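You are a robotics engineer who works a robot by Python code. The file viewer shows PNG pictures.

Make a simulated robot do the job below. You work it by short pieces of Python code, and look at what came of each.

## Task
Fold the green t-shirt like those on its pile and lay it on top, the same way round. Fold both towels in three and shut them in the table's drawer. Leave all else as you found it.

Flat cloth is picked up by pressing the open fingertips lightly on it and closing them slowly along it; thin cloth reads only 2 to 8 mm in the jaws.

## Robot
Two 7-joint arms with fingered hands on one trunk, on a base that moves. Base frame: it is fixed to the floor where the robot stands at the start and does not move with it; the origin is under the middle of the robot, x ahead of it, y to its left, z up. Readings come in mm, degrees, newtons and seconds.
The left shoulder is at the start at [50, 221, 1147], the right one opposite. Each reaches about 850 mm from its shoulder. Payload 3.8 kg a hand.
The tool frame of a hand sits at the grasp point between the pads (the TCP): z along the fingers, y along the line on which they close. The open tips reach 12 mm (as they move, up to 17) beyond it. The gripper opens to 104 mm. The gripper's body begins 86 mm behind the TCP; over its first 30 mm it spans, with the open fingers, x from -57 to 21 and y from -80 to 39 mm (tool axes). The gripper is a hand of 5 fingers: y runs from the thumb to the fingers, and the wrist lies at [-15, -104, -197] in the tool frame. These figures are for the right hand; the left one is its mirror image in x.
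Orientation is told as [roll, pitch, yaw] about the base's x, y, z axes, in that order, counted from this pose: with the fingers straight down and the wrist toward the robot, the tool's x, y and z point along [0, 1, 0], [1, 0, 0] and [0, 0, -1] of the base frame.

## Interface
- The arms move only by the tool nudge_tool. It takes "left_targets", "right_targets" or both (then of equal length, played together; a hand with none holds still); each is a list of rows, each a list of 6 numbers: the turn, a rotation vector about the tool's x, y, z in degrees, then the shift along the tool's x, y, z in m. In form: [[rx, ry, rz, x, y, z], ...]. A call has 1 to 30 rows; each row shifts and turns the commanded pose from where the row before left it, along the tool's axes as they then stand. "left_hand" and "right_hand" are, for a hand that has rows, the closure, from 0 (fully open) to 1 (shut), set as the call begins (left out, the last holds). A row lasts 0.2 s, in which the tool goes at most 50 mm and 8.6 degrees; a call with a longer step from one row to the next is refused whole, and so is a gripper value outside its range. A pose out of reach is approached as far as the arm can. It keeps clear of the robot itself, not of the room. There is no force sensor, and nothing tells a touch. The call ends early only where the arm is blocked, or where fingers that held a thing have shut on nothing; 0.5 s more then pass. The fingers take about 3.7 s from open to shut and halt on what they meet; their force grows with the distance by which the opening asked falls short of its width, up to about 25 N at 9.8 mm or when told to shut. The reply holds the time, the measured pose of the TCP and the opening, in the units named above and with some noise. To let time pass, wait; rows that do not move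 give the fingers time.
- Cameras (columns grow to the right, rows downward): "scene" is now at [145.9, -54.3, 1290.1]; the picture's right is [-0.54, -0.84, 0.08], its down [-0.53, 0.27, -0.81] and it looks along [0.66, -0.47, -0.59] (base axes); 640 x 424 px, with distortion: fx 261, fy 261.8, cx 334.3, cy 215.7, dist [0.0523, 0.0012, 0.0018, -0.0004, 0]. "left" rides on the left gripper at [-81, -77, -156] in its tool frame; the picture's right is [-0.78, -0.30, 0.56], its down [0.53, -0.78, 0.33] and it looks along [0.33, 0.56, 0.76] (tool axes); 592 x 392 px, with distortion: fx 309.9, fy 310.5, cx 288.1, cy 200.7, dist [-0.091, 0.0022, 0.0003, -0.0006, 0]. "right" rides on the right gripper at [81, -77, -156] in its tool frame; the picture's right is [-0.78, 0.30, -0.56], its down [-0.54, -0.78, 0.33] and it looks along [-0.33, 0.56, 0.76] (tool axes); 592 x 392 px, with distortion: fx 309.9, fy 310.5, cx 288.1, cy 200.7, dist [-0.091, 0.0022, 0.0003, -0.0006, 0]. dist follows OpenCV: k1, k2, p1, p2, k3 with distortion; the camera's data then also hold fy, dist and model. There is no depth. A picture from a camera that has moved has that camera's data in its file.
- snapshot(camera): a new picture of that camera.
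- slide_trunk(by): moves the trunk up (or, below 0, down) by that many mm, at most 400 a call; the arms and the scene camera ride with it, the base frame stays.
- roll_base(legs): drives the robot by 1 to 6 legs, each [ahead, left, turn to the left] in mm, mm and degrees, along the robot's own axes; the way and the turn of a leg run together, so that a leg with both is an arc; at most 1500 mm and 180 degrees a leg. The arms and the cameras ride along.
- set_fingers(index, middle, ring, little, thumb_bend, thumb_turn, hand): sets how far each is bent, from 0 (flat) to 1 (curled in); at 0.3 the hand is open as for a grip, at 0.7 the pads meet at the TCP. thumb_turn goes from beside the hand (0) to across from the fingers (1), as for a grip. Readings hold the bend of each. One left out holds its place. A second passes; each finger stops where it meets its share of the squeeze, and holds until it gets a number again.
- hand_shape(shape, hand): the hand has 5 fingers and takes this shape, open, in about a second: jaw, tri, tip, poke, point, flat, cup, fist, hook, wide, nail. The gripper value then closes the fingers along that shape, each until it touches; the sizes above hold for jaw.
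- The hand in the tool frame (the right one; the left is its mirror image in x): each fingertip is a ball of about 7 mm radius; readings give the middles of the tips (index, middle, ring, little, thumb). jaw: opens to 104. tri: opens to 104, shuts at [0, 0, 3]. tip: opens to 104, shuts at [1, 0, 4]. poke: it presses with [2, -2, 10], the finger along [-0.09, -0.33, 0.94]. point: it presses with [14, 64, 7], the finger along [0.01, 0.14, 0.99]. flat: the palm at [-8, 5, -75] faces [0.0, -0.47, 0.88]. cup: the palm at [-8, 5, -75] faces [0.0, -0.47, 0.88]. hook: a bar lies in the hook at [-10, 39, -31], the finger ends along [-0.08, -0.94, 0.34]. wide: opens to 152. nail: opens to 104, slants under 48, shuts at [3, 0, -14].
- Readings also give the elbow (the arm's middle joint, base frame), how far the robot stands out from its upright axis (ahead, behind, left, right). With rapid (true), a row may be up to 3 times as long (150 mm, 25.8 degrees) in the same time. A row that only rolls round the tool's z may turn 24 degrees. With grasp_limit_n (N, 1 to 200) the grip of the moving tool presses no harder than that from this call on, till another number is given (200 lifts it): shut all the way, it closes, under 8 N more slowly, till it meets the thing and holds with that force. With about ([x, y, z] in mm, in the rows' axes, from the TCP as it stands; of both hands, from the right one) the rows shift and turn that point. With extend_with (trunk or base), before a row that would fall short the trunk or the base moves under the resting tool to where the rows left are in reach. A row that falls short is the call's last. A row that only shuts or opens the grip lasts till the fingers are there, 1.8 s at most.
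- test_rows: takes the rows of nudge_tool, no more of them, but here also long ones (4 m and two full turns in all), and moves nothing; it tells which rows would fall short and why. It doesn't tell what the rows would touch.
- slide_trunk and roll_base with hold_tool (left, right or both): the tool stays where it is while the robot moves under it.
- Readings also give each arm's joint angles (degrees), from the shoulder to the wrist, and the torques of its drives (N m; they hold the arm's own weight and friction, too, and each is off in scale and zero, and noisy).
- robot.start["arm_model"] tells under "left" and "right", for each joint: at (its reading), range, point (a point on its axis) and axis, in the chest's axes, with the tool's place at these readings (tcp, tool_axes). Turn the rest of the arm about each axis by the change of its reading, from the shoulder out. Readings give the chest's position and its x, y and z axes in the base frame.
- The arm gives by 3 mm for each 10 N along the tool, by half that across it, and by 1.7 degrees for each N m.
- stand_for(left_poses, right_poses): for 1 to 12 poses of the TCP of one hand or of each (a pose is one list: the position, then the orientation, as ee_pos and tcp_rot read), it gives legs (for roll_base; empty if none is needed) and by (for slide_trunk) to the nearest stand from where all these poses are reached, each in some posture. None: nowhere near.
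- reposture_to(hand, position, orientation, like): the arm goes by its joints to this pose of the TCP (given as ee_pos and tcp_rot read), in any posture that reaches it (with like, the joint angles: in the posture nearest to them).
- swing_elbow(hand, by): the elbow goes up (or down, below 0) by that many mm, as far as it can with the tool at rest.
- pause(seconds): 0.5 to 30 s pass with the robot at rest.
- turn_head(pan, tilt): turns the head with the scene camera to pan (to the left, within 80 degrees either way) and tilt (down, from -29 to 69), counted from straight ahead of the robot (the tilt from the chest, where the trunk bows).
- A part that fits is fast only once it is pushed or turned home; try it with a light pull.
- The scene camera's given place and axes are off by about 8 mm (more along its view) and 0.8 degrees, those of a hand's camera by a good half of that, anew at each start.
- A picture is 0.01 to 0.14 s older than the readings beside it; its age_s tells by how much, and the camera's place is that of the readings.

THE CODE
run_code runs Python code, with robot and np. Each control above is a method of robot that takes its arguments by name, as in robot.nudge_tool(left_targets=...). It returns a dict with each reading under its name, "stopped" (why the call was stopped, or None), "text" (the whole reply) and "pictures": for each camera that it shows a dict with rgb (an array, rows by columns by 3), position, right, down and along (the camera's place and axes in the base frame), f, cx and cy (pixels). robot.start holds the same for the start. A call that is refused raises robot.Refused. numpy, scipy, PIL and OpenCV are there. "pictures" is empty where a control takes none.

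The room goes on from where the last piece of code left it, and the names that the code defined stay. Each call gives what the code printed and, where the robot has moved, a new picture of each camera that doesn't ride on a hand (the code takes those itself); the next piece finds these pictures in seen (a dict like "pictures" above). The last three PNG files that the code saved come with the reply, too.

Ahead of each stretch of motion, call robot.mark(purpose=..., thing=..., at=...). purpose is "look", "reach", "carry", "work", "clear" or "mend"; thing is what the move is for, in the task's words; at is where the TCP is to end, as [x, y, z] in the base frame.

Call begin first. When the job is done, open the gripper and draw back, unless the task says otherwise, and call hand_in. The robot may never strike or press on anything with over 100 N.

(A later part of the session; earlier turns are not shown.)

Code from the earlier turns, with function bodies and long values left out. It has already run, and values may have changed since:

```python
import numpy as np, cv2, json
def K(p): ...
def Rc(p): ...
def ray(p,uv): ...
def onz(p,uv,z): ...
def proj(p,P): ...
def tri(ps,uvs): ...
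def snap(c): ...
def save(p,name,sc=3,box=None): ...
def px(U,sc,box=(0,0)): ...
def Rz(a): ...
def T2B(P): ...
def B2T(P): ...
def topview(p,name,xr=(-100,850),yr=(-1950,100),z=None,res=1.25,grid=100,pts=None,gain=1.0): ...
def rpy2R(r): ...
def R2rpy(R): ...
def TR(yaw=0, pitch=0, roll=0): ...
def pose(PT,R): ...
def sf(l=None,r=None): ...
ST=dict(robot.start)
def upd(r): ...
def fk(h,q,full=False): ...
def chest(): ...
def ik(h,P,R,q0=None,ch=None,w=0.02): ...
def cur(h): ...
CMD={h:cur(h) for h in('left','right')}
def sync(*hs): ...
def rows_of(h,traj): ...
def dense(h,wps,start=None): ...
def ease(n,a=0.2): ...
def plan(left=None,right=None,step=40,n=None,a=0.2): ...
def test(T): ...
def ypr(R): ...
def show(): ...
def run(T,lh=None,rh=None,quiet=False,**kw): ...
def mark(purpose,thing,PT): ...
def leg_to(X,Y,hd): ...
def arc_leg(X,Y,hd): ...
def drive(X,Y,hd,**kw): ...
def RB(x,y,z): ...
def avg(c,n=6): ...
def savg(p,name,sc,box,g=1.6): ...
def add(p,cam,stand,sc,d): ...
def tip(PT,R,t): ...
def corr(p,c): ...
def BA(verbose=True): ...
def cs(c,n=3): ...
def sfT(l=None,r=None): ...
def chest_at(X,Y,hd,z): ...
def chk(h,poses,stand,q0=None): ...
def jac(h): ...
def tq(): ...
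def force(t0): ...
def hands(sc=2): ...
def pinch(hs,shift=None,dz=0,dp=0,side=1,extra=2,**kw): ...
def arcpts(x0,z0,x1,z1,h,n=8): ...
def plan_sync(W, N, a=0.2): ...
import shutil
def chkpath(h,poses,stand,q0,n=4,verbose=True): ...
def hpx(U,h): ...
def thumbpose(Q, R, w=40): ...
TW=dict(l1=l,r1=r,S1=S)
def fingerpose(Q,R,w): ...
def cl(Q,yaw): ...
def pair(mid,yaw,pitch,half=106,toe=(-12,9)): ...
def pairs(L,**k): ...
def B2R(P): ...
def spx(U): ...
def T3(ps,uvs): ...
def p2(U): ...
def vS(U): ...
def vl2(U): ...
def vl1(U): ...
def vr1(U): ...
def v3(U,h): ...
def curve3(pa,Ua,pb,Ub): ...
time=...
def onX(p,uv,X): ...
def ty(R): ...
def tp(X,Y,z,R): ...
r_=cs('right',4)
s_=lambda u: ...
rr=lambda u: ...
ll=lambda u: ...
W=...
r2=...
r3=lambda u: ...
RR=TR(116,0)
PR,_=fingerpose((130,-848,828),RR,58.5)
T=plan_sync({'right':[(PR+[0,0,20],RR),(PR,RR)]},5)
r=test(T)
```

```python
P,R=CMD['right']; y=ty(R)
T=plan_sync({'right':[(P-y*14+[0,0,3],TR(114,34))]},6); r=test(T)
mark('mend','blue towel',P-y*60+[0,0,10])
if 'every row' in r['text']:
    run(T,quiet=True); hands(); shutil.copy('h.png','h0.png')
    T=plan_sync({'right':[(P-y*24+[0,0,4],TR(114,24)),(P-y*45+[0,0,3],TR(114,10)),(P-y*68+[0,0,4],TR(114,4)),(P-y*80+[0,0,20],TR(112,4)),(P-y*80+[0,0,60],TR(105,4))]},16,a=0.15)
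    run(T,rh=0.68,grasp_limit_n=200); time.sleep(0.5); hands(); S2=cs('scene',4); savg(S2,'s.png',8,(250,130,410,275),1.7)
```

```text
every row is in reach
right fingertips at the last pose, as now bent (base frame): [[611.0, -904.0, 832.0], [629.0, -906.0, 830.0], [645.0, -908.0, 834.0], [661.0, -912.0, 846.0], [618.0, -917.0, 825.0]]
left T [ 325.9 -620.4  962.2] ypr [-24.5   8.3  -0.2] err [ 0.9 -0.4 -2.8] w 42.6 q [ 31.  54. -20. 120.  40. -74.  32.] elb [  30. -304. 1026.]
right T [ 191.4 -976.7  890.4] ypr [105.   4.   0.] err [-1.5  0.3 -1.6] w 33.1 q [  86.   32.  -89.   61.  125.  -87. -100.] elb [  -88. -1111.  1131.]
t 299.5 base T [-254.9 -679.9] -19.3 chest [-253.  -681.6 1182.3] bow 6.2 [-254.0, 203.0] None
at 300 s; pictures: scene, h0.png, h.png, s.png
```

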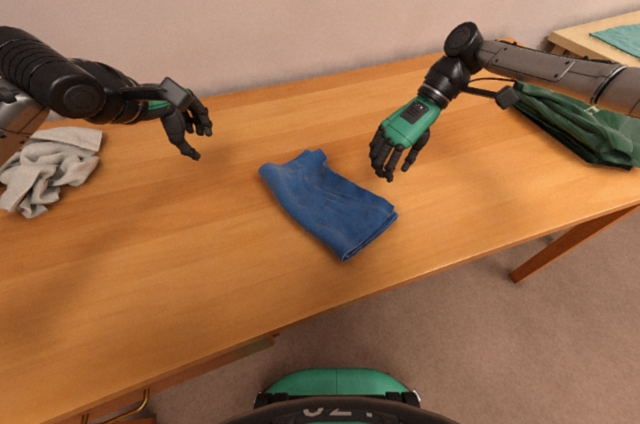

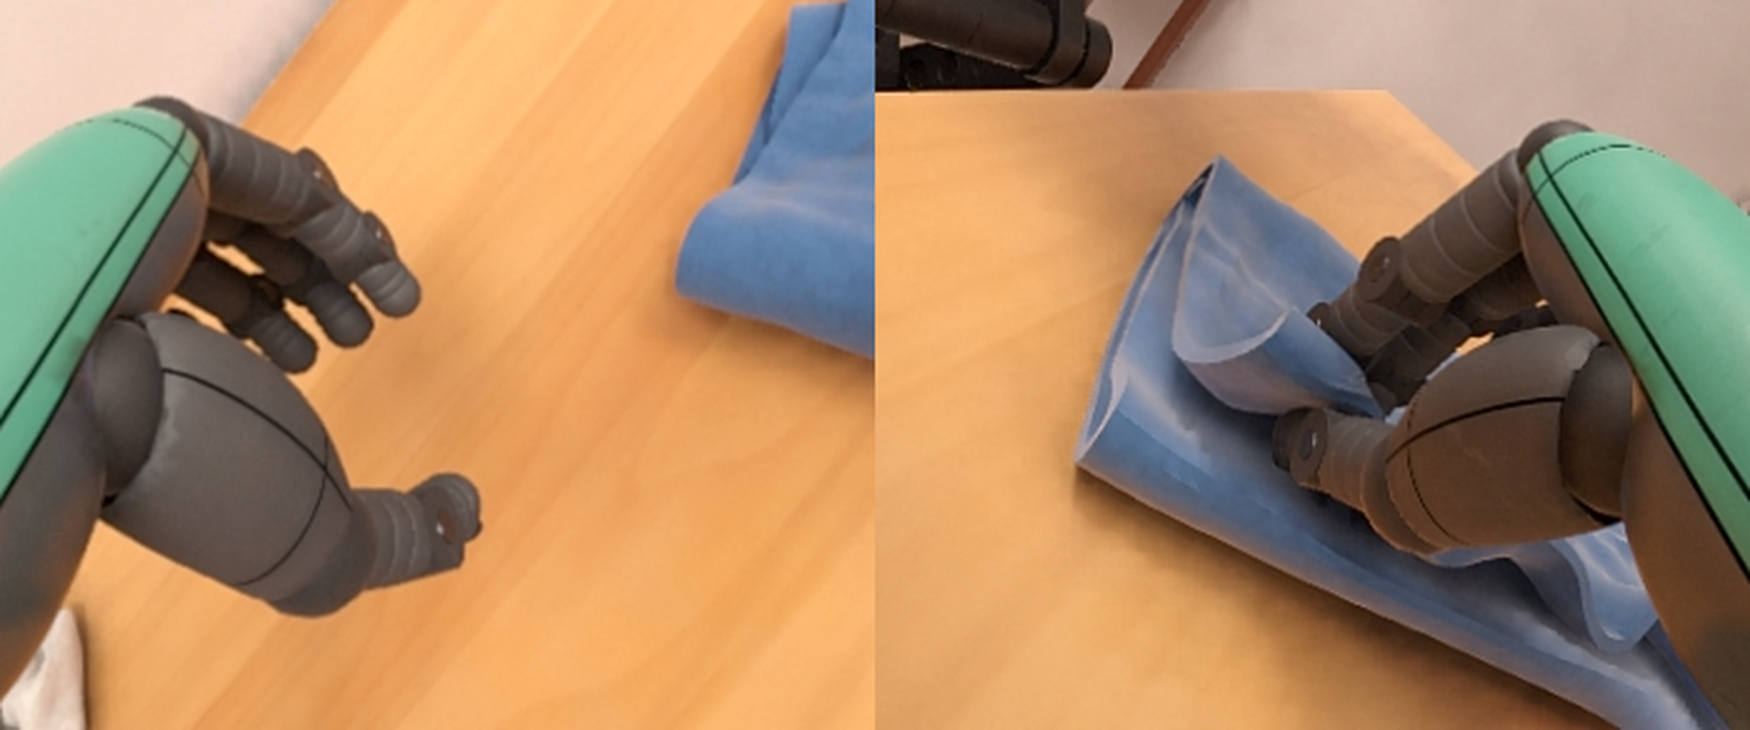

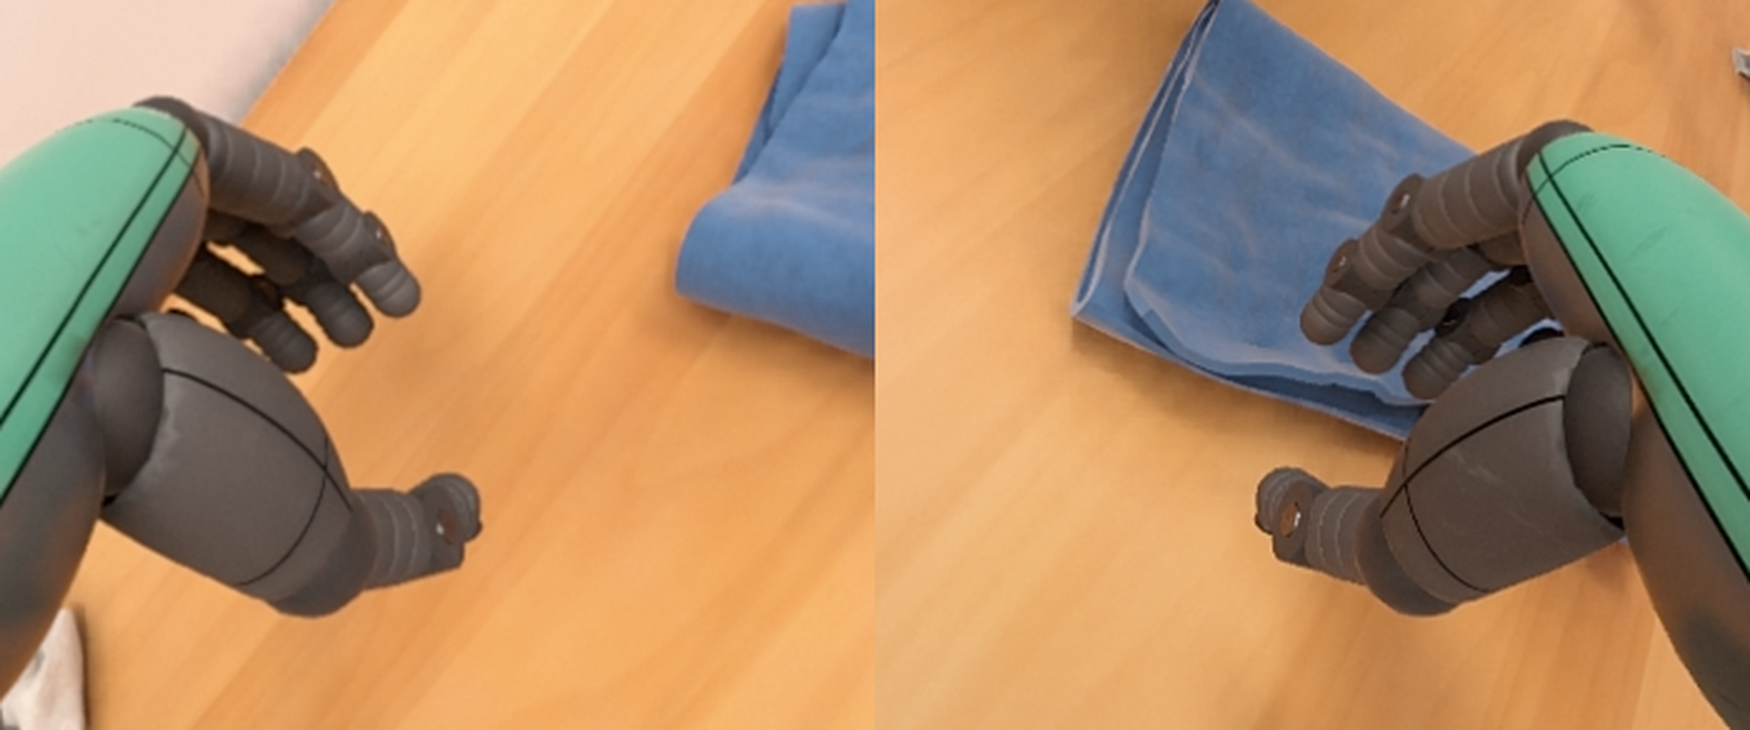

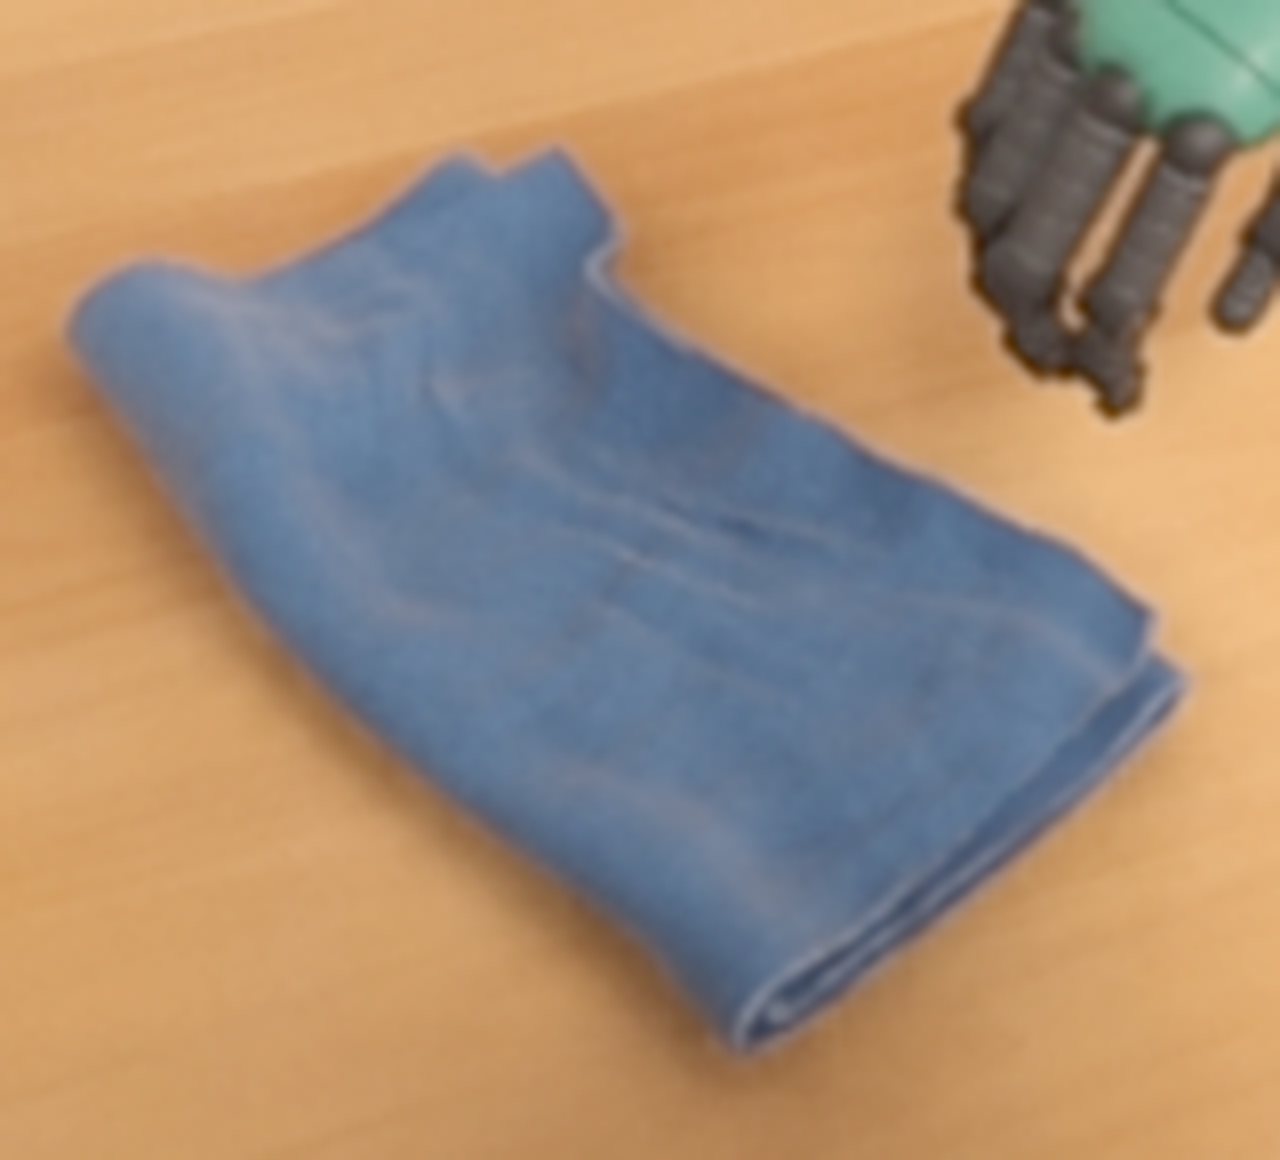

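```python
S=cs('scene',6); TW['S17']=S
topview(S,'t.png',z=818,xr=(0,500),yr=(-1050,-600),res=0.5,grid=50,gain=1.6)
savg(S,'s.png',10,(0,110,130,235),1.2)
savg(TW['S11'],'s2.png',10,(10,155,150,260),1.2)
```

```text
at 300 s; pictures: t.png, s.png, s2.png
```

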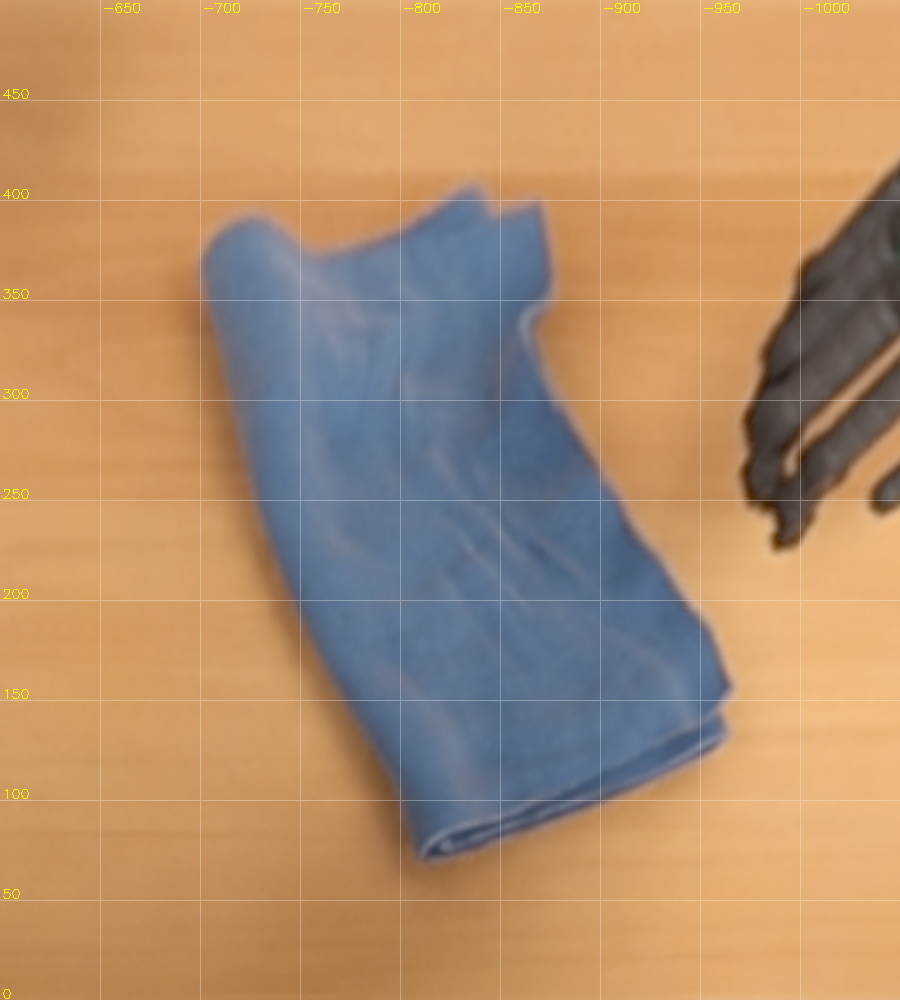

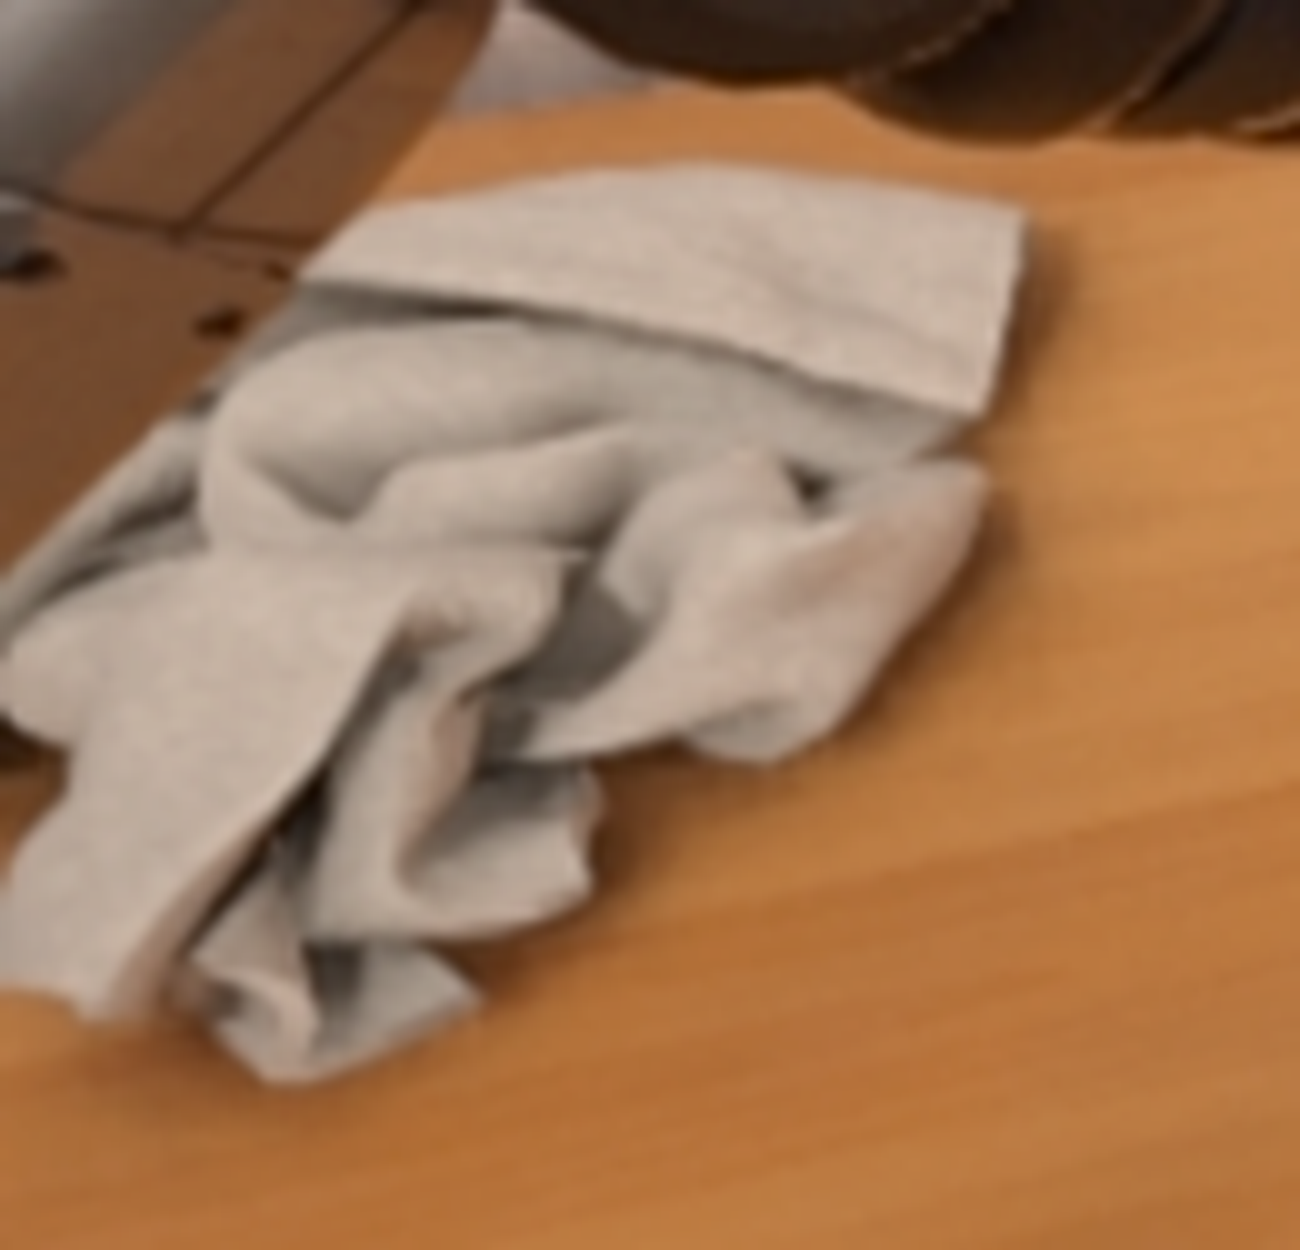

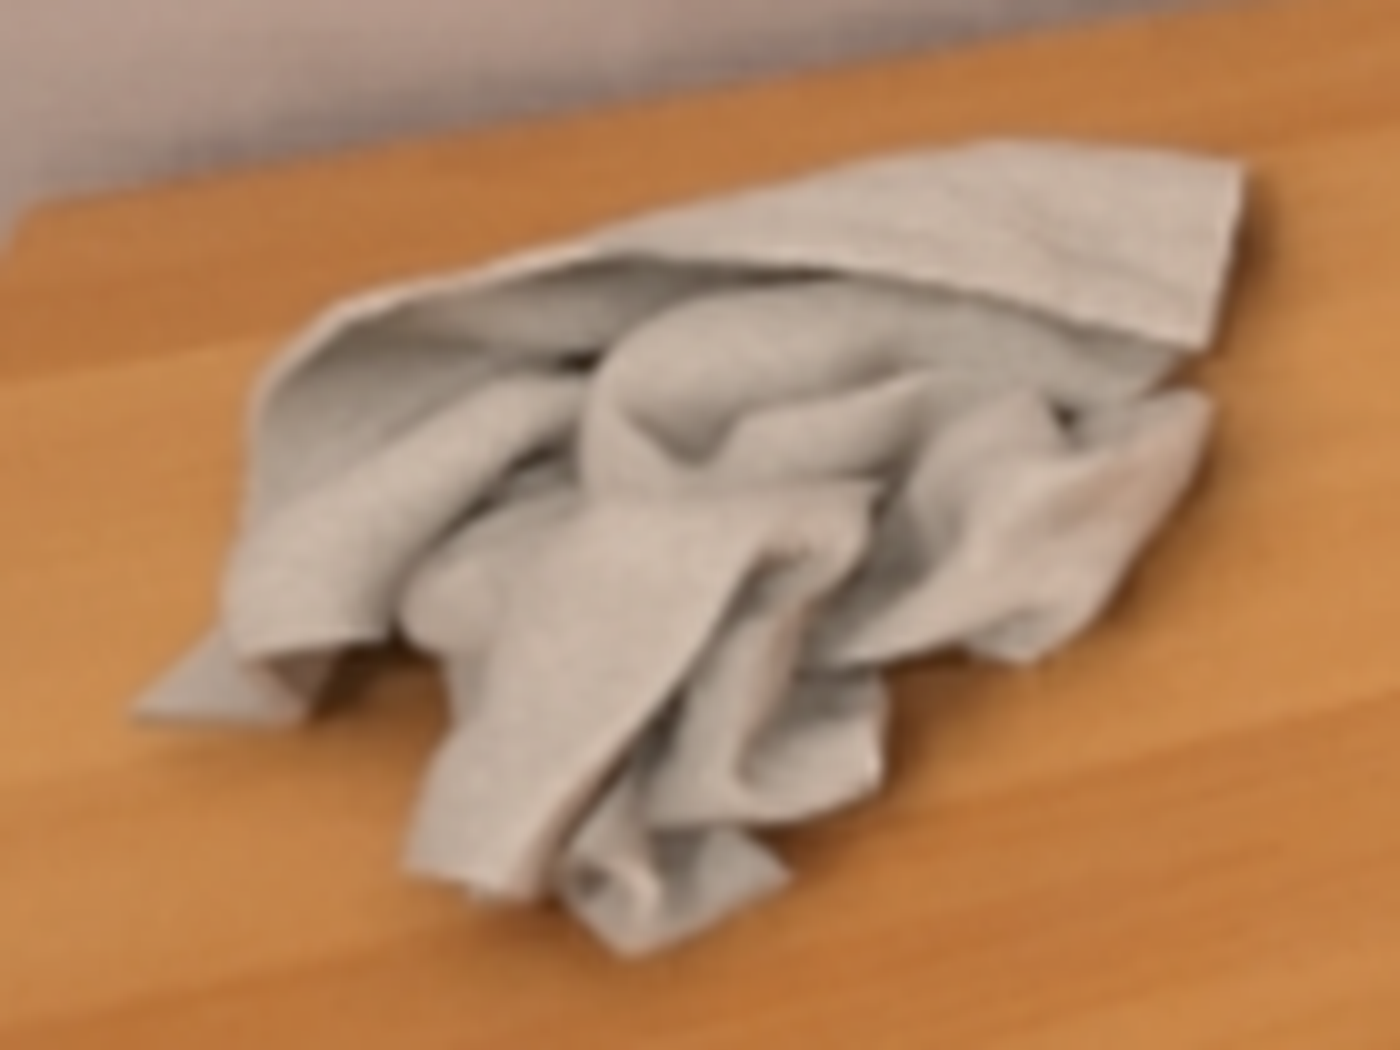

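```python
hd=-19.3
W={'left':[(RB(520,265,945),TR(hd-10,14))],'right':[(RB(500,-170,930),TR(hd+70,14)),(RB(520,-160,945),TR(hd+15,28))]}
W['left']=[(0.5*(CMD['left'][0]+W['left'][0][0]),TR(-27,11))]+W['left']
print(W['left'][-1][0],W['right'][-1][0], ST['stands out'])
T=plan_sync(W,18); r=test(T)
mark('reach','white towel',(285,-490,945))
if 'every row' in r['text']:
    run(T,lh=0.6,rh=0.6,quiet=True)
    r=drive(-238,-335,0); print(r['stopped'], ST['stands out'])
    S=cs('scene',6); TW['W1']=S; savg(S,'s.png',10,(215,40,360,160),1.1)
    l=cs('left',4); r_=cs('right',4); TW['wl1']=l; TW['wr1']=r_; savg(l,'l.png',2,(0,0,592,392),1.0); savg(r_,'r.png',2,(0,0,592,392),1.0)
```

```text
[ 323.5 -601.9  945. ] [  182.8 -1003.    945. ] [650.0, 370.0, 530.0, 420.0]
every row is in reach
left fingertips at the last pose, as now bent (base frame): [[887.0, -690.0, 946.0], [899.0, -679.0, 946.0], [911.0, -667.0, 949.0], [921.0, -657.0, 962.0], [854.0, -645.0, 933.0]]
right fingertips at the last pose, as now bent (base frame): [[631.0, -1000.0, 951.0], [624.0, -1016.0, 952.0], [617.0, -1031.0, 954.0], [608.0, -1043.0, 967.0], [589.0, -989.0, 929.0]]
left T [285.  -67.6 942.1] ypr [-10.   13.8  -0. ] err [0. 0. 0.] w 42.6 q [ 18.  60. -13. 123.  42. -60.  29.] elb [-133.  138. 1036.]
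right T [ 282.3 -492.5  943.7] ypr [14.8 28.1  0.1] err [0. 0. 0.] w 40.7 q [ 73.  70. -86. 129.   8. -45.  78.] elb [ -81. -820. 1129.]
t 306.7 base T [-234.8 -332.9] -0.4 chest [-233.6 -331.3 1182. ] bow 6.3 [-254.0, 203.0] None
None [580.0, 380.0, 550.0, 550.0]
at 307 s; pictures: scene, s.png, l.png, r.png
```

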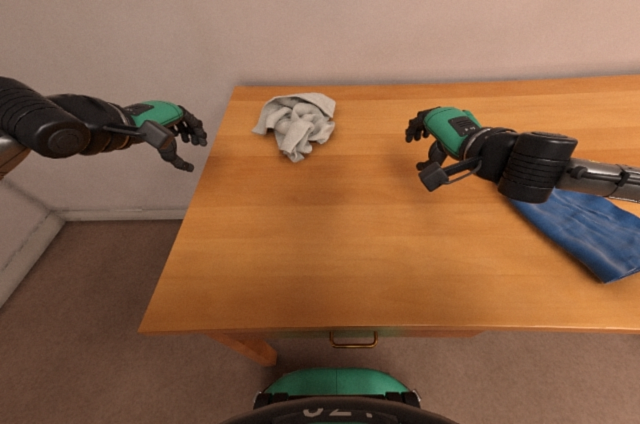

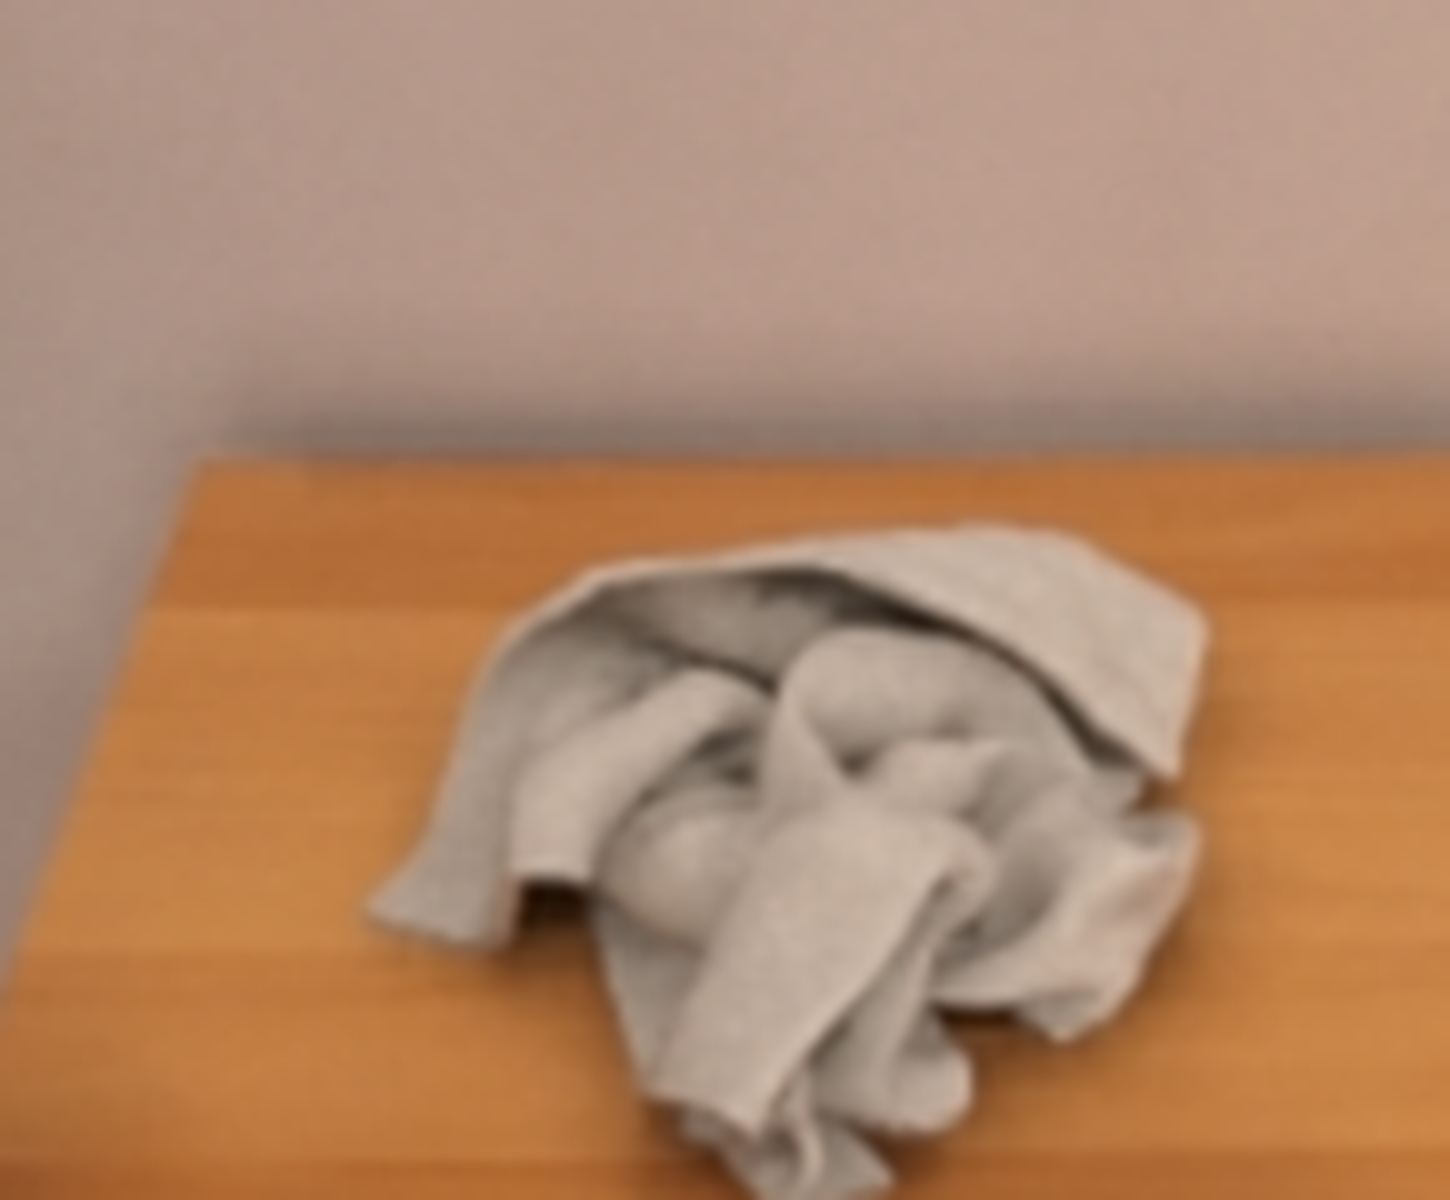

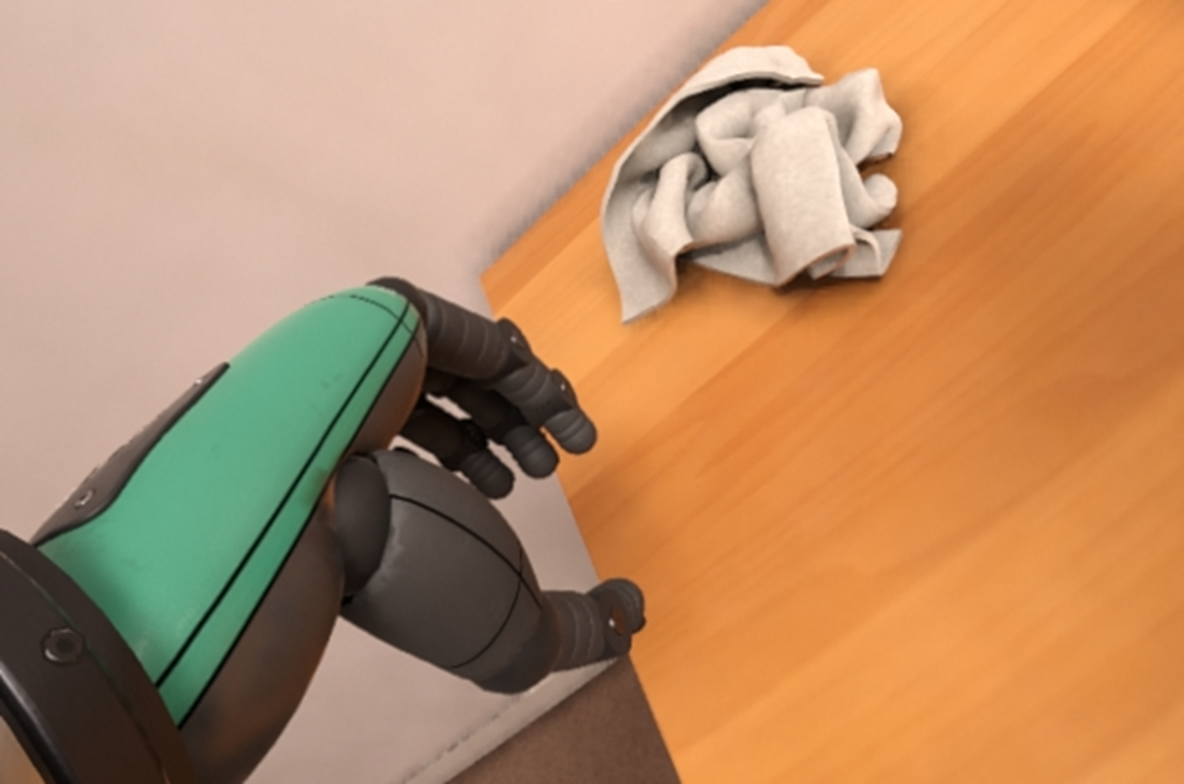

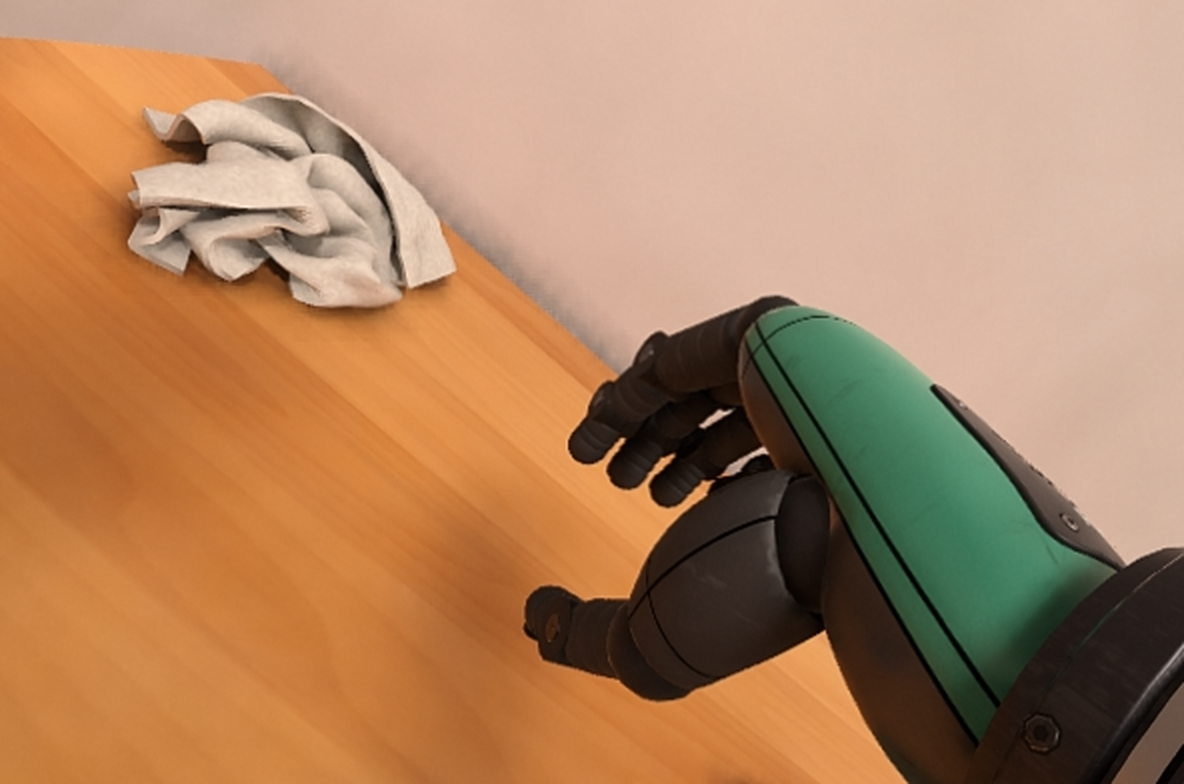

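```python
l=cs('left',8); r_=cs('right',8); TW['wl1']=l; TW['wr1']=r_
savg(l,'l.png',8,(285,10,465,170),0.8); savg(r_,'r.png',8,(55,35,240,165),0.9)
```

```text
at 307 s; pictures: l.png, r.png
```

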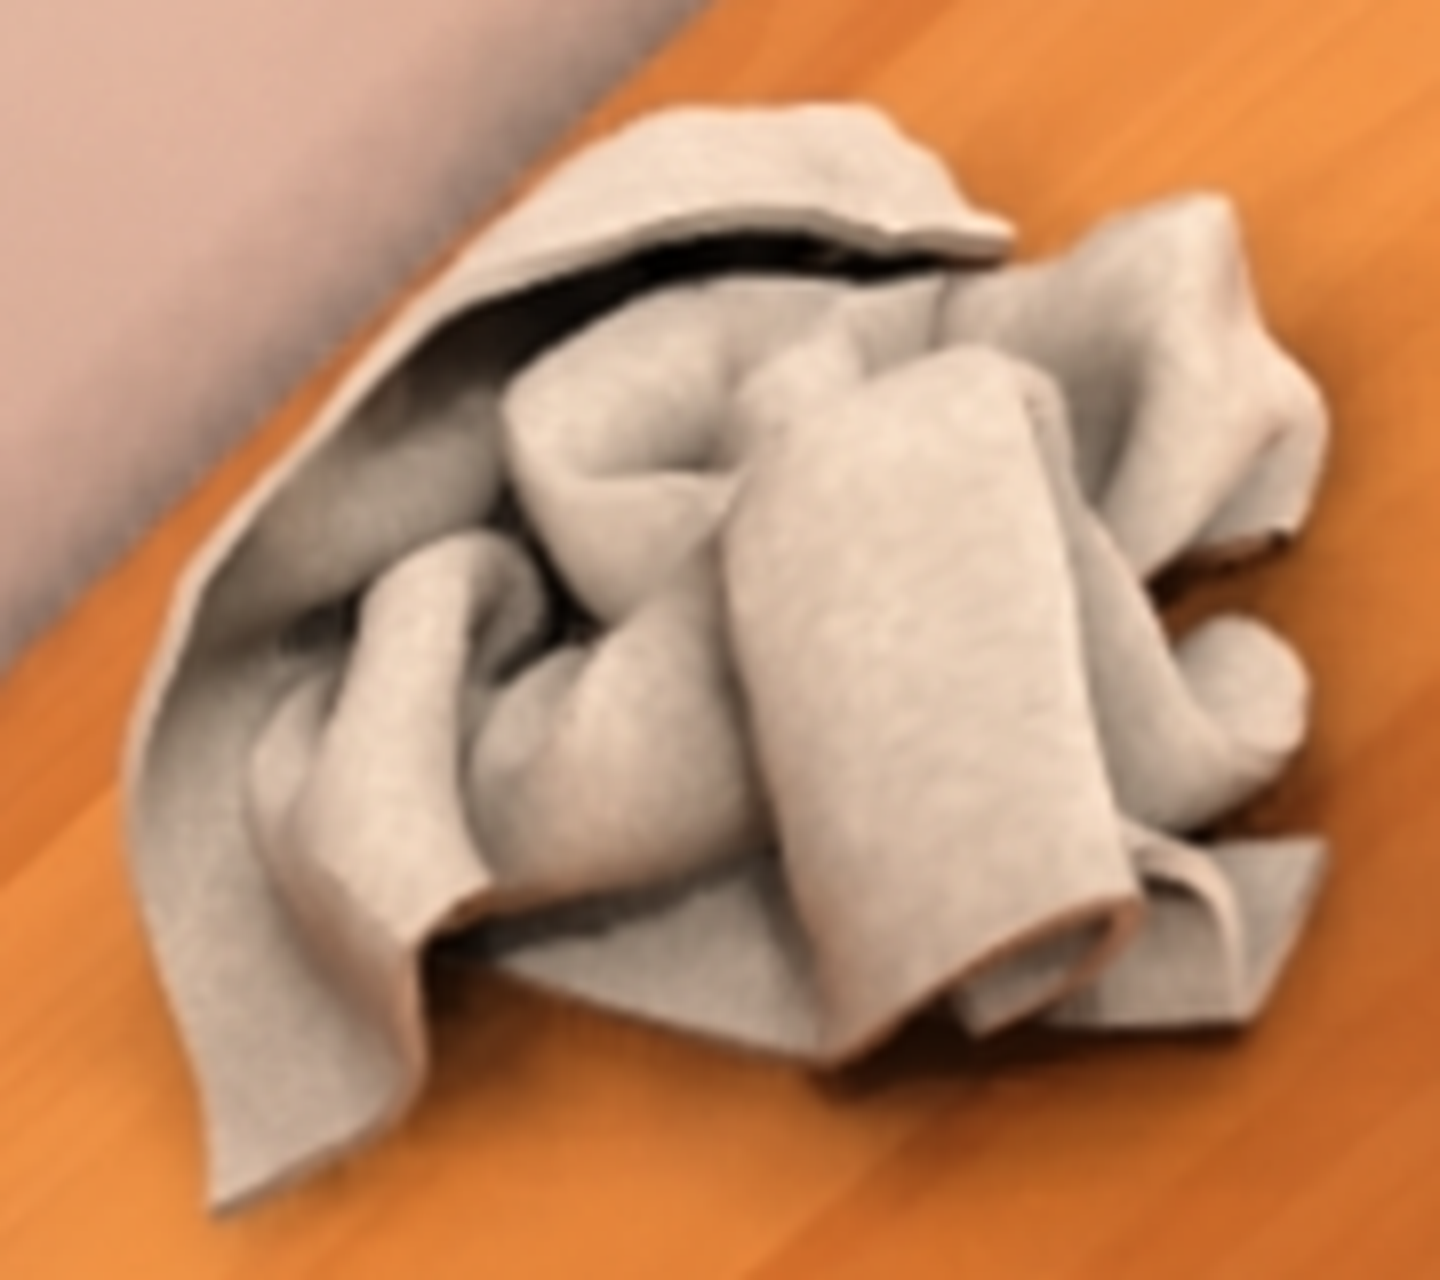

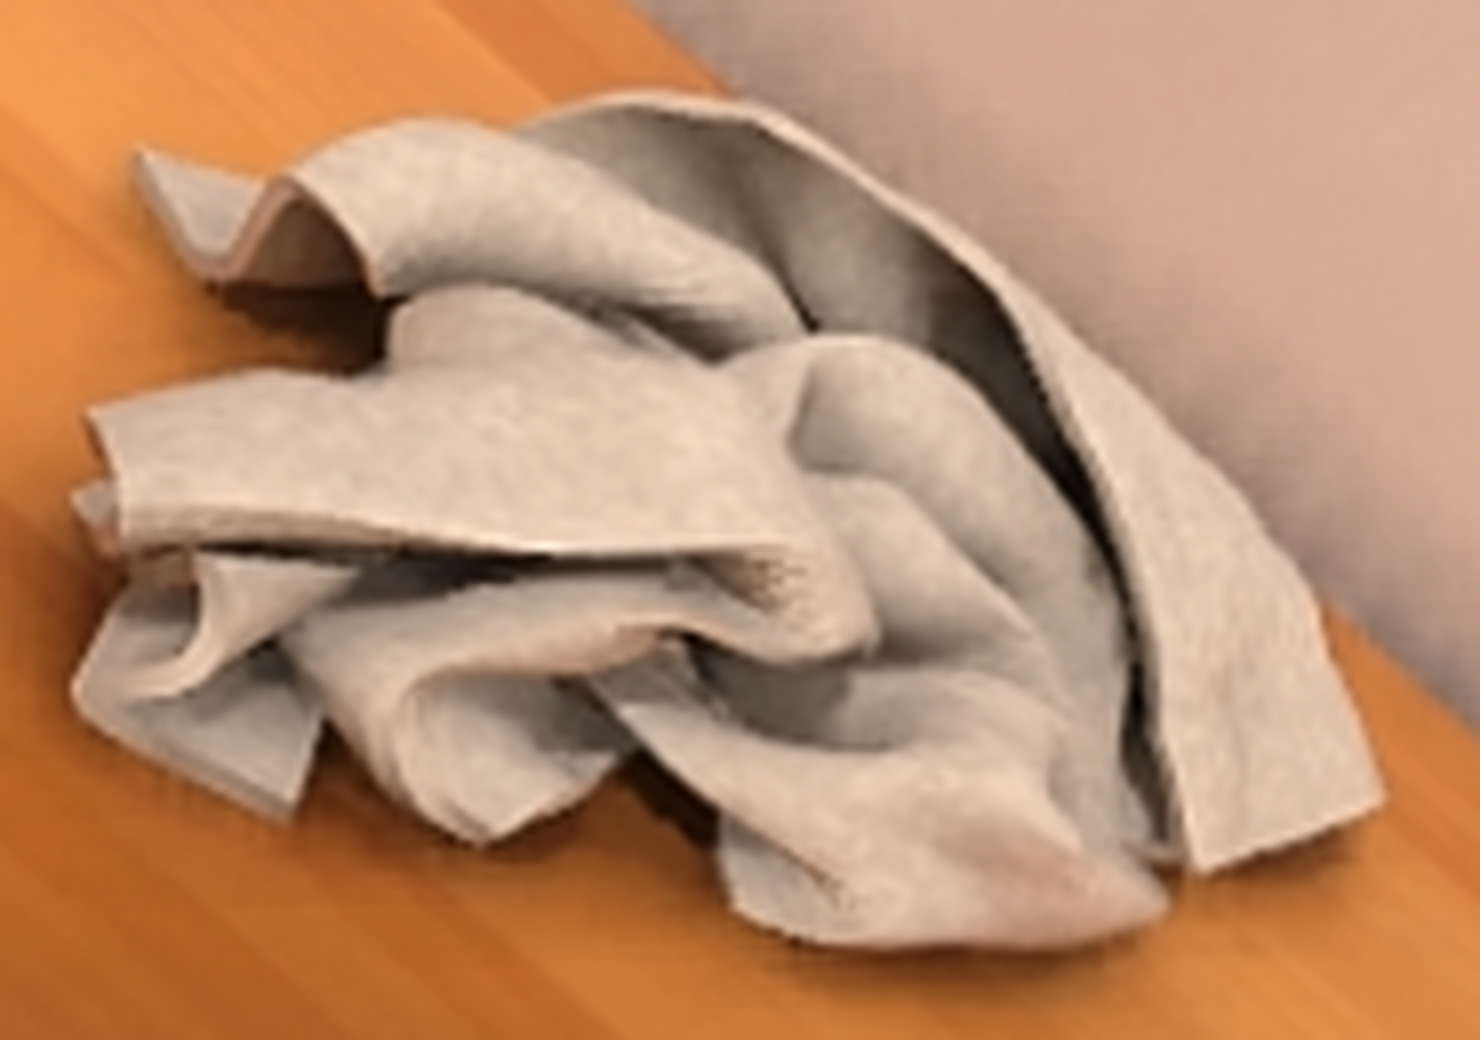

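```python
ll=lambda u:px(u,8,(285,10)); rr=lambda u:px(u,8,(55,35)); s_=lambda u:px(u,10,(215,40))
for n,a,b,c in (('D1',(212,1215),(138,148),(367,912)),('D2',(1015,232),(1198,870),(1175,778)),('D2 fold',(872,108),(1383,800),(1208,625)),('D1 valley',(420,1100),(215,275),(500,945)),('pleat top',(420,940),(288,178),(520,875)),('D3',(1328,842),(290,820),(893,1185))):
    P,e=T3([l,r_],[ll(a),rr(b)]); P2,e2=T3([l,r_,S],[ll(a),rr(b),s_(c)]); print(n,P.round(),e,P2.round(),e2)
C=curve3(r_,[rr(u) for u in [(260,185),(520,135),(620,98),(760,115),(900,205),(1000,285),(1070,420),(1130,570),(1160,720),(1180,810)]],l,[ll(u) for u in [(212,1215),(200,1080),(135,880),(135,750),(190,590),(320,440),(450,305),(620,240),(770,215),(890,240),(1015,232)]])
print(np.linalg.norm(np.diff(C,axis=0),axis=1).round())
C2=curve3(S,[s_(u) for u in [(425,845),(460,740),(500,650),(590,580)]],l,[ll(u) for u in [(212,1215),(200,1080),(135,880),(135,750),(190,590),(320,440),(450,305)]])
```

```text
D1 [534. -97. 806.] [1.4, 1.4] [533. -97. 806.] [1.1, 1.7, 0.7]
D2 [ 588. -331.  811.] [0.5, 0.5] [ 587. -331.  811.] [0.1, 1.1, 1.2]
D2 fold [ 643. -342.  824.] [2.7, 2.7] [ 643. -341.  824.] [2.7, 2.8, 0.7]
D1 valley [ 514. -138.  808.] [1.2, 1.2] [ 514. -138.  808.] [1.1, 1.3, 0.1]
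pleat top [ 502. -154.  841.] [0.4, 0.4] [ 501. -154.  841.] [0.5, 0.9, 1.2]
D3 [ 422. -257.  804.] [0.1, 0.1] [ 421. -256.  803.] [0.9, 1.2, 2.0]
[ 557. -106.  806.] 12 0.1
[ 593. -128.  835.] 44 0.3
[ 441. -243.  917.] 178 0.0
[ 584. -177.  875.] 86 0.1
[ 572. -217.  884.] 117 0.0
[ 587. -235.  879.] 127 0.8
[ 690. -219.  829.] 103 0.0
[ 589. -286.  852.] 164 0.1
[ 592. -307.  830.] 180 0.1
[ 590. -321.  818.] 191 0.1
[ 51. 208. 163.  43.  24. 115. 123.  30.  19.]
[ 564. -109.  805.] 23 0.0
[ 581. -122.  828.] 55 0.1
[ 585. -139.  853.] 86 0.0
[ 587. -168.  873.] 124 0.2
at 307 s; pictures: none, as the robot has not moved
```

```python
for n,a,b in (('D4',(828,1062),(88,413)),('tongue right',(1130,905),(122,535)),('under',(975,1030),(75,495)),('curl top',(1140,848),(205,560)),('curl foot',(1243,1020),(75,690)),('D3',(1328,842),(290,820))):
    P,e=T3([l,r_],[ll(a),rr(b)]); print(n,P.round(),e)
C=curve3(r_,[rr(u) for u in [(100,440),(115,480),(120,510)]],l,[ll(u) for u in [(828,1062),(900,1000),(1000,945),(1130,900)]])
print(B2T(onz(l,ll((510,965)),804)).round(),B2T(onz(l,ll((670,1020)),806)).round())
savg(TW['l5'],'l.png',3,(100,0,400,200),0.9); savg(TW['l6'],'r.png',8,(270,165,390,290),0.9); savg(S,'s.png',14,(260,115,340,175),1.0)
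```

```text
D4 [ 441. -185.  819.] [1.4, 1.4]
tongue right [ 410. -223.  831.] [0.1, 0.1]
under [ 425. -201.  819.] [0.7, 0.7]
curl top [ 418. -231.  831.] [0.6, 0.6]
curl foot [ 406. -228.  807.] [1.6, 1.6]
D3 [ 422. -257.  804.] [0.1, 0.1]
[ 434. -195.  824.] 48 0.0
[ 420. -211.  830.] 133 0.0
[ 415. -218.  831.] 169 0.0
[[ 530. -166.  804.]] [[ 486. -177.  806.]]
at 307 s; pictures: l.png, r.png, s.png
```

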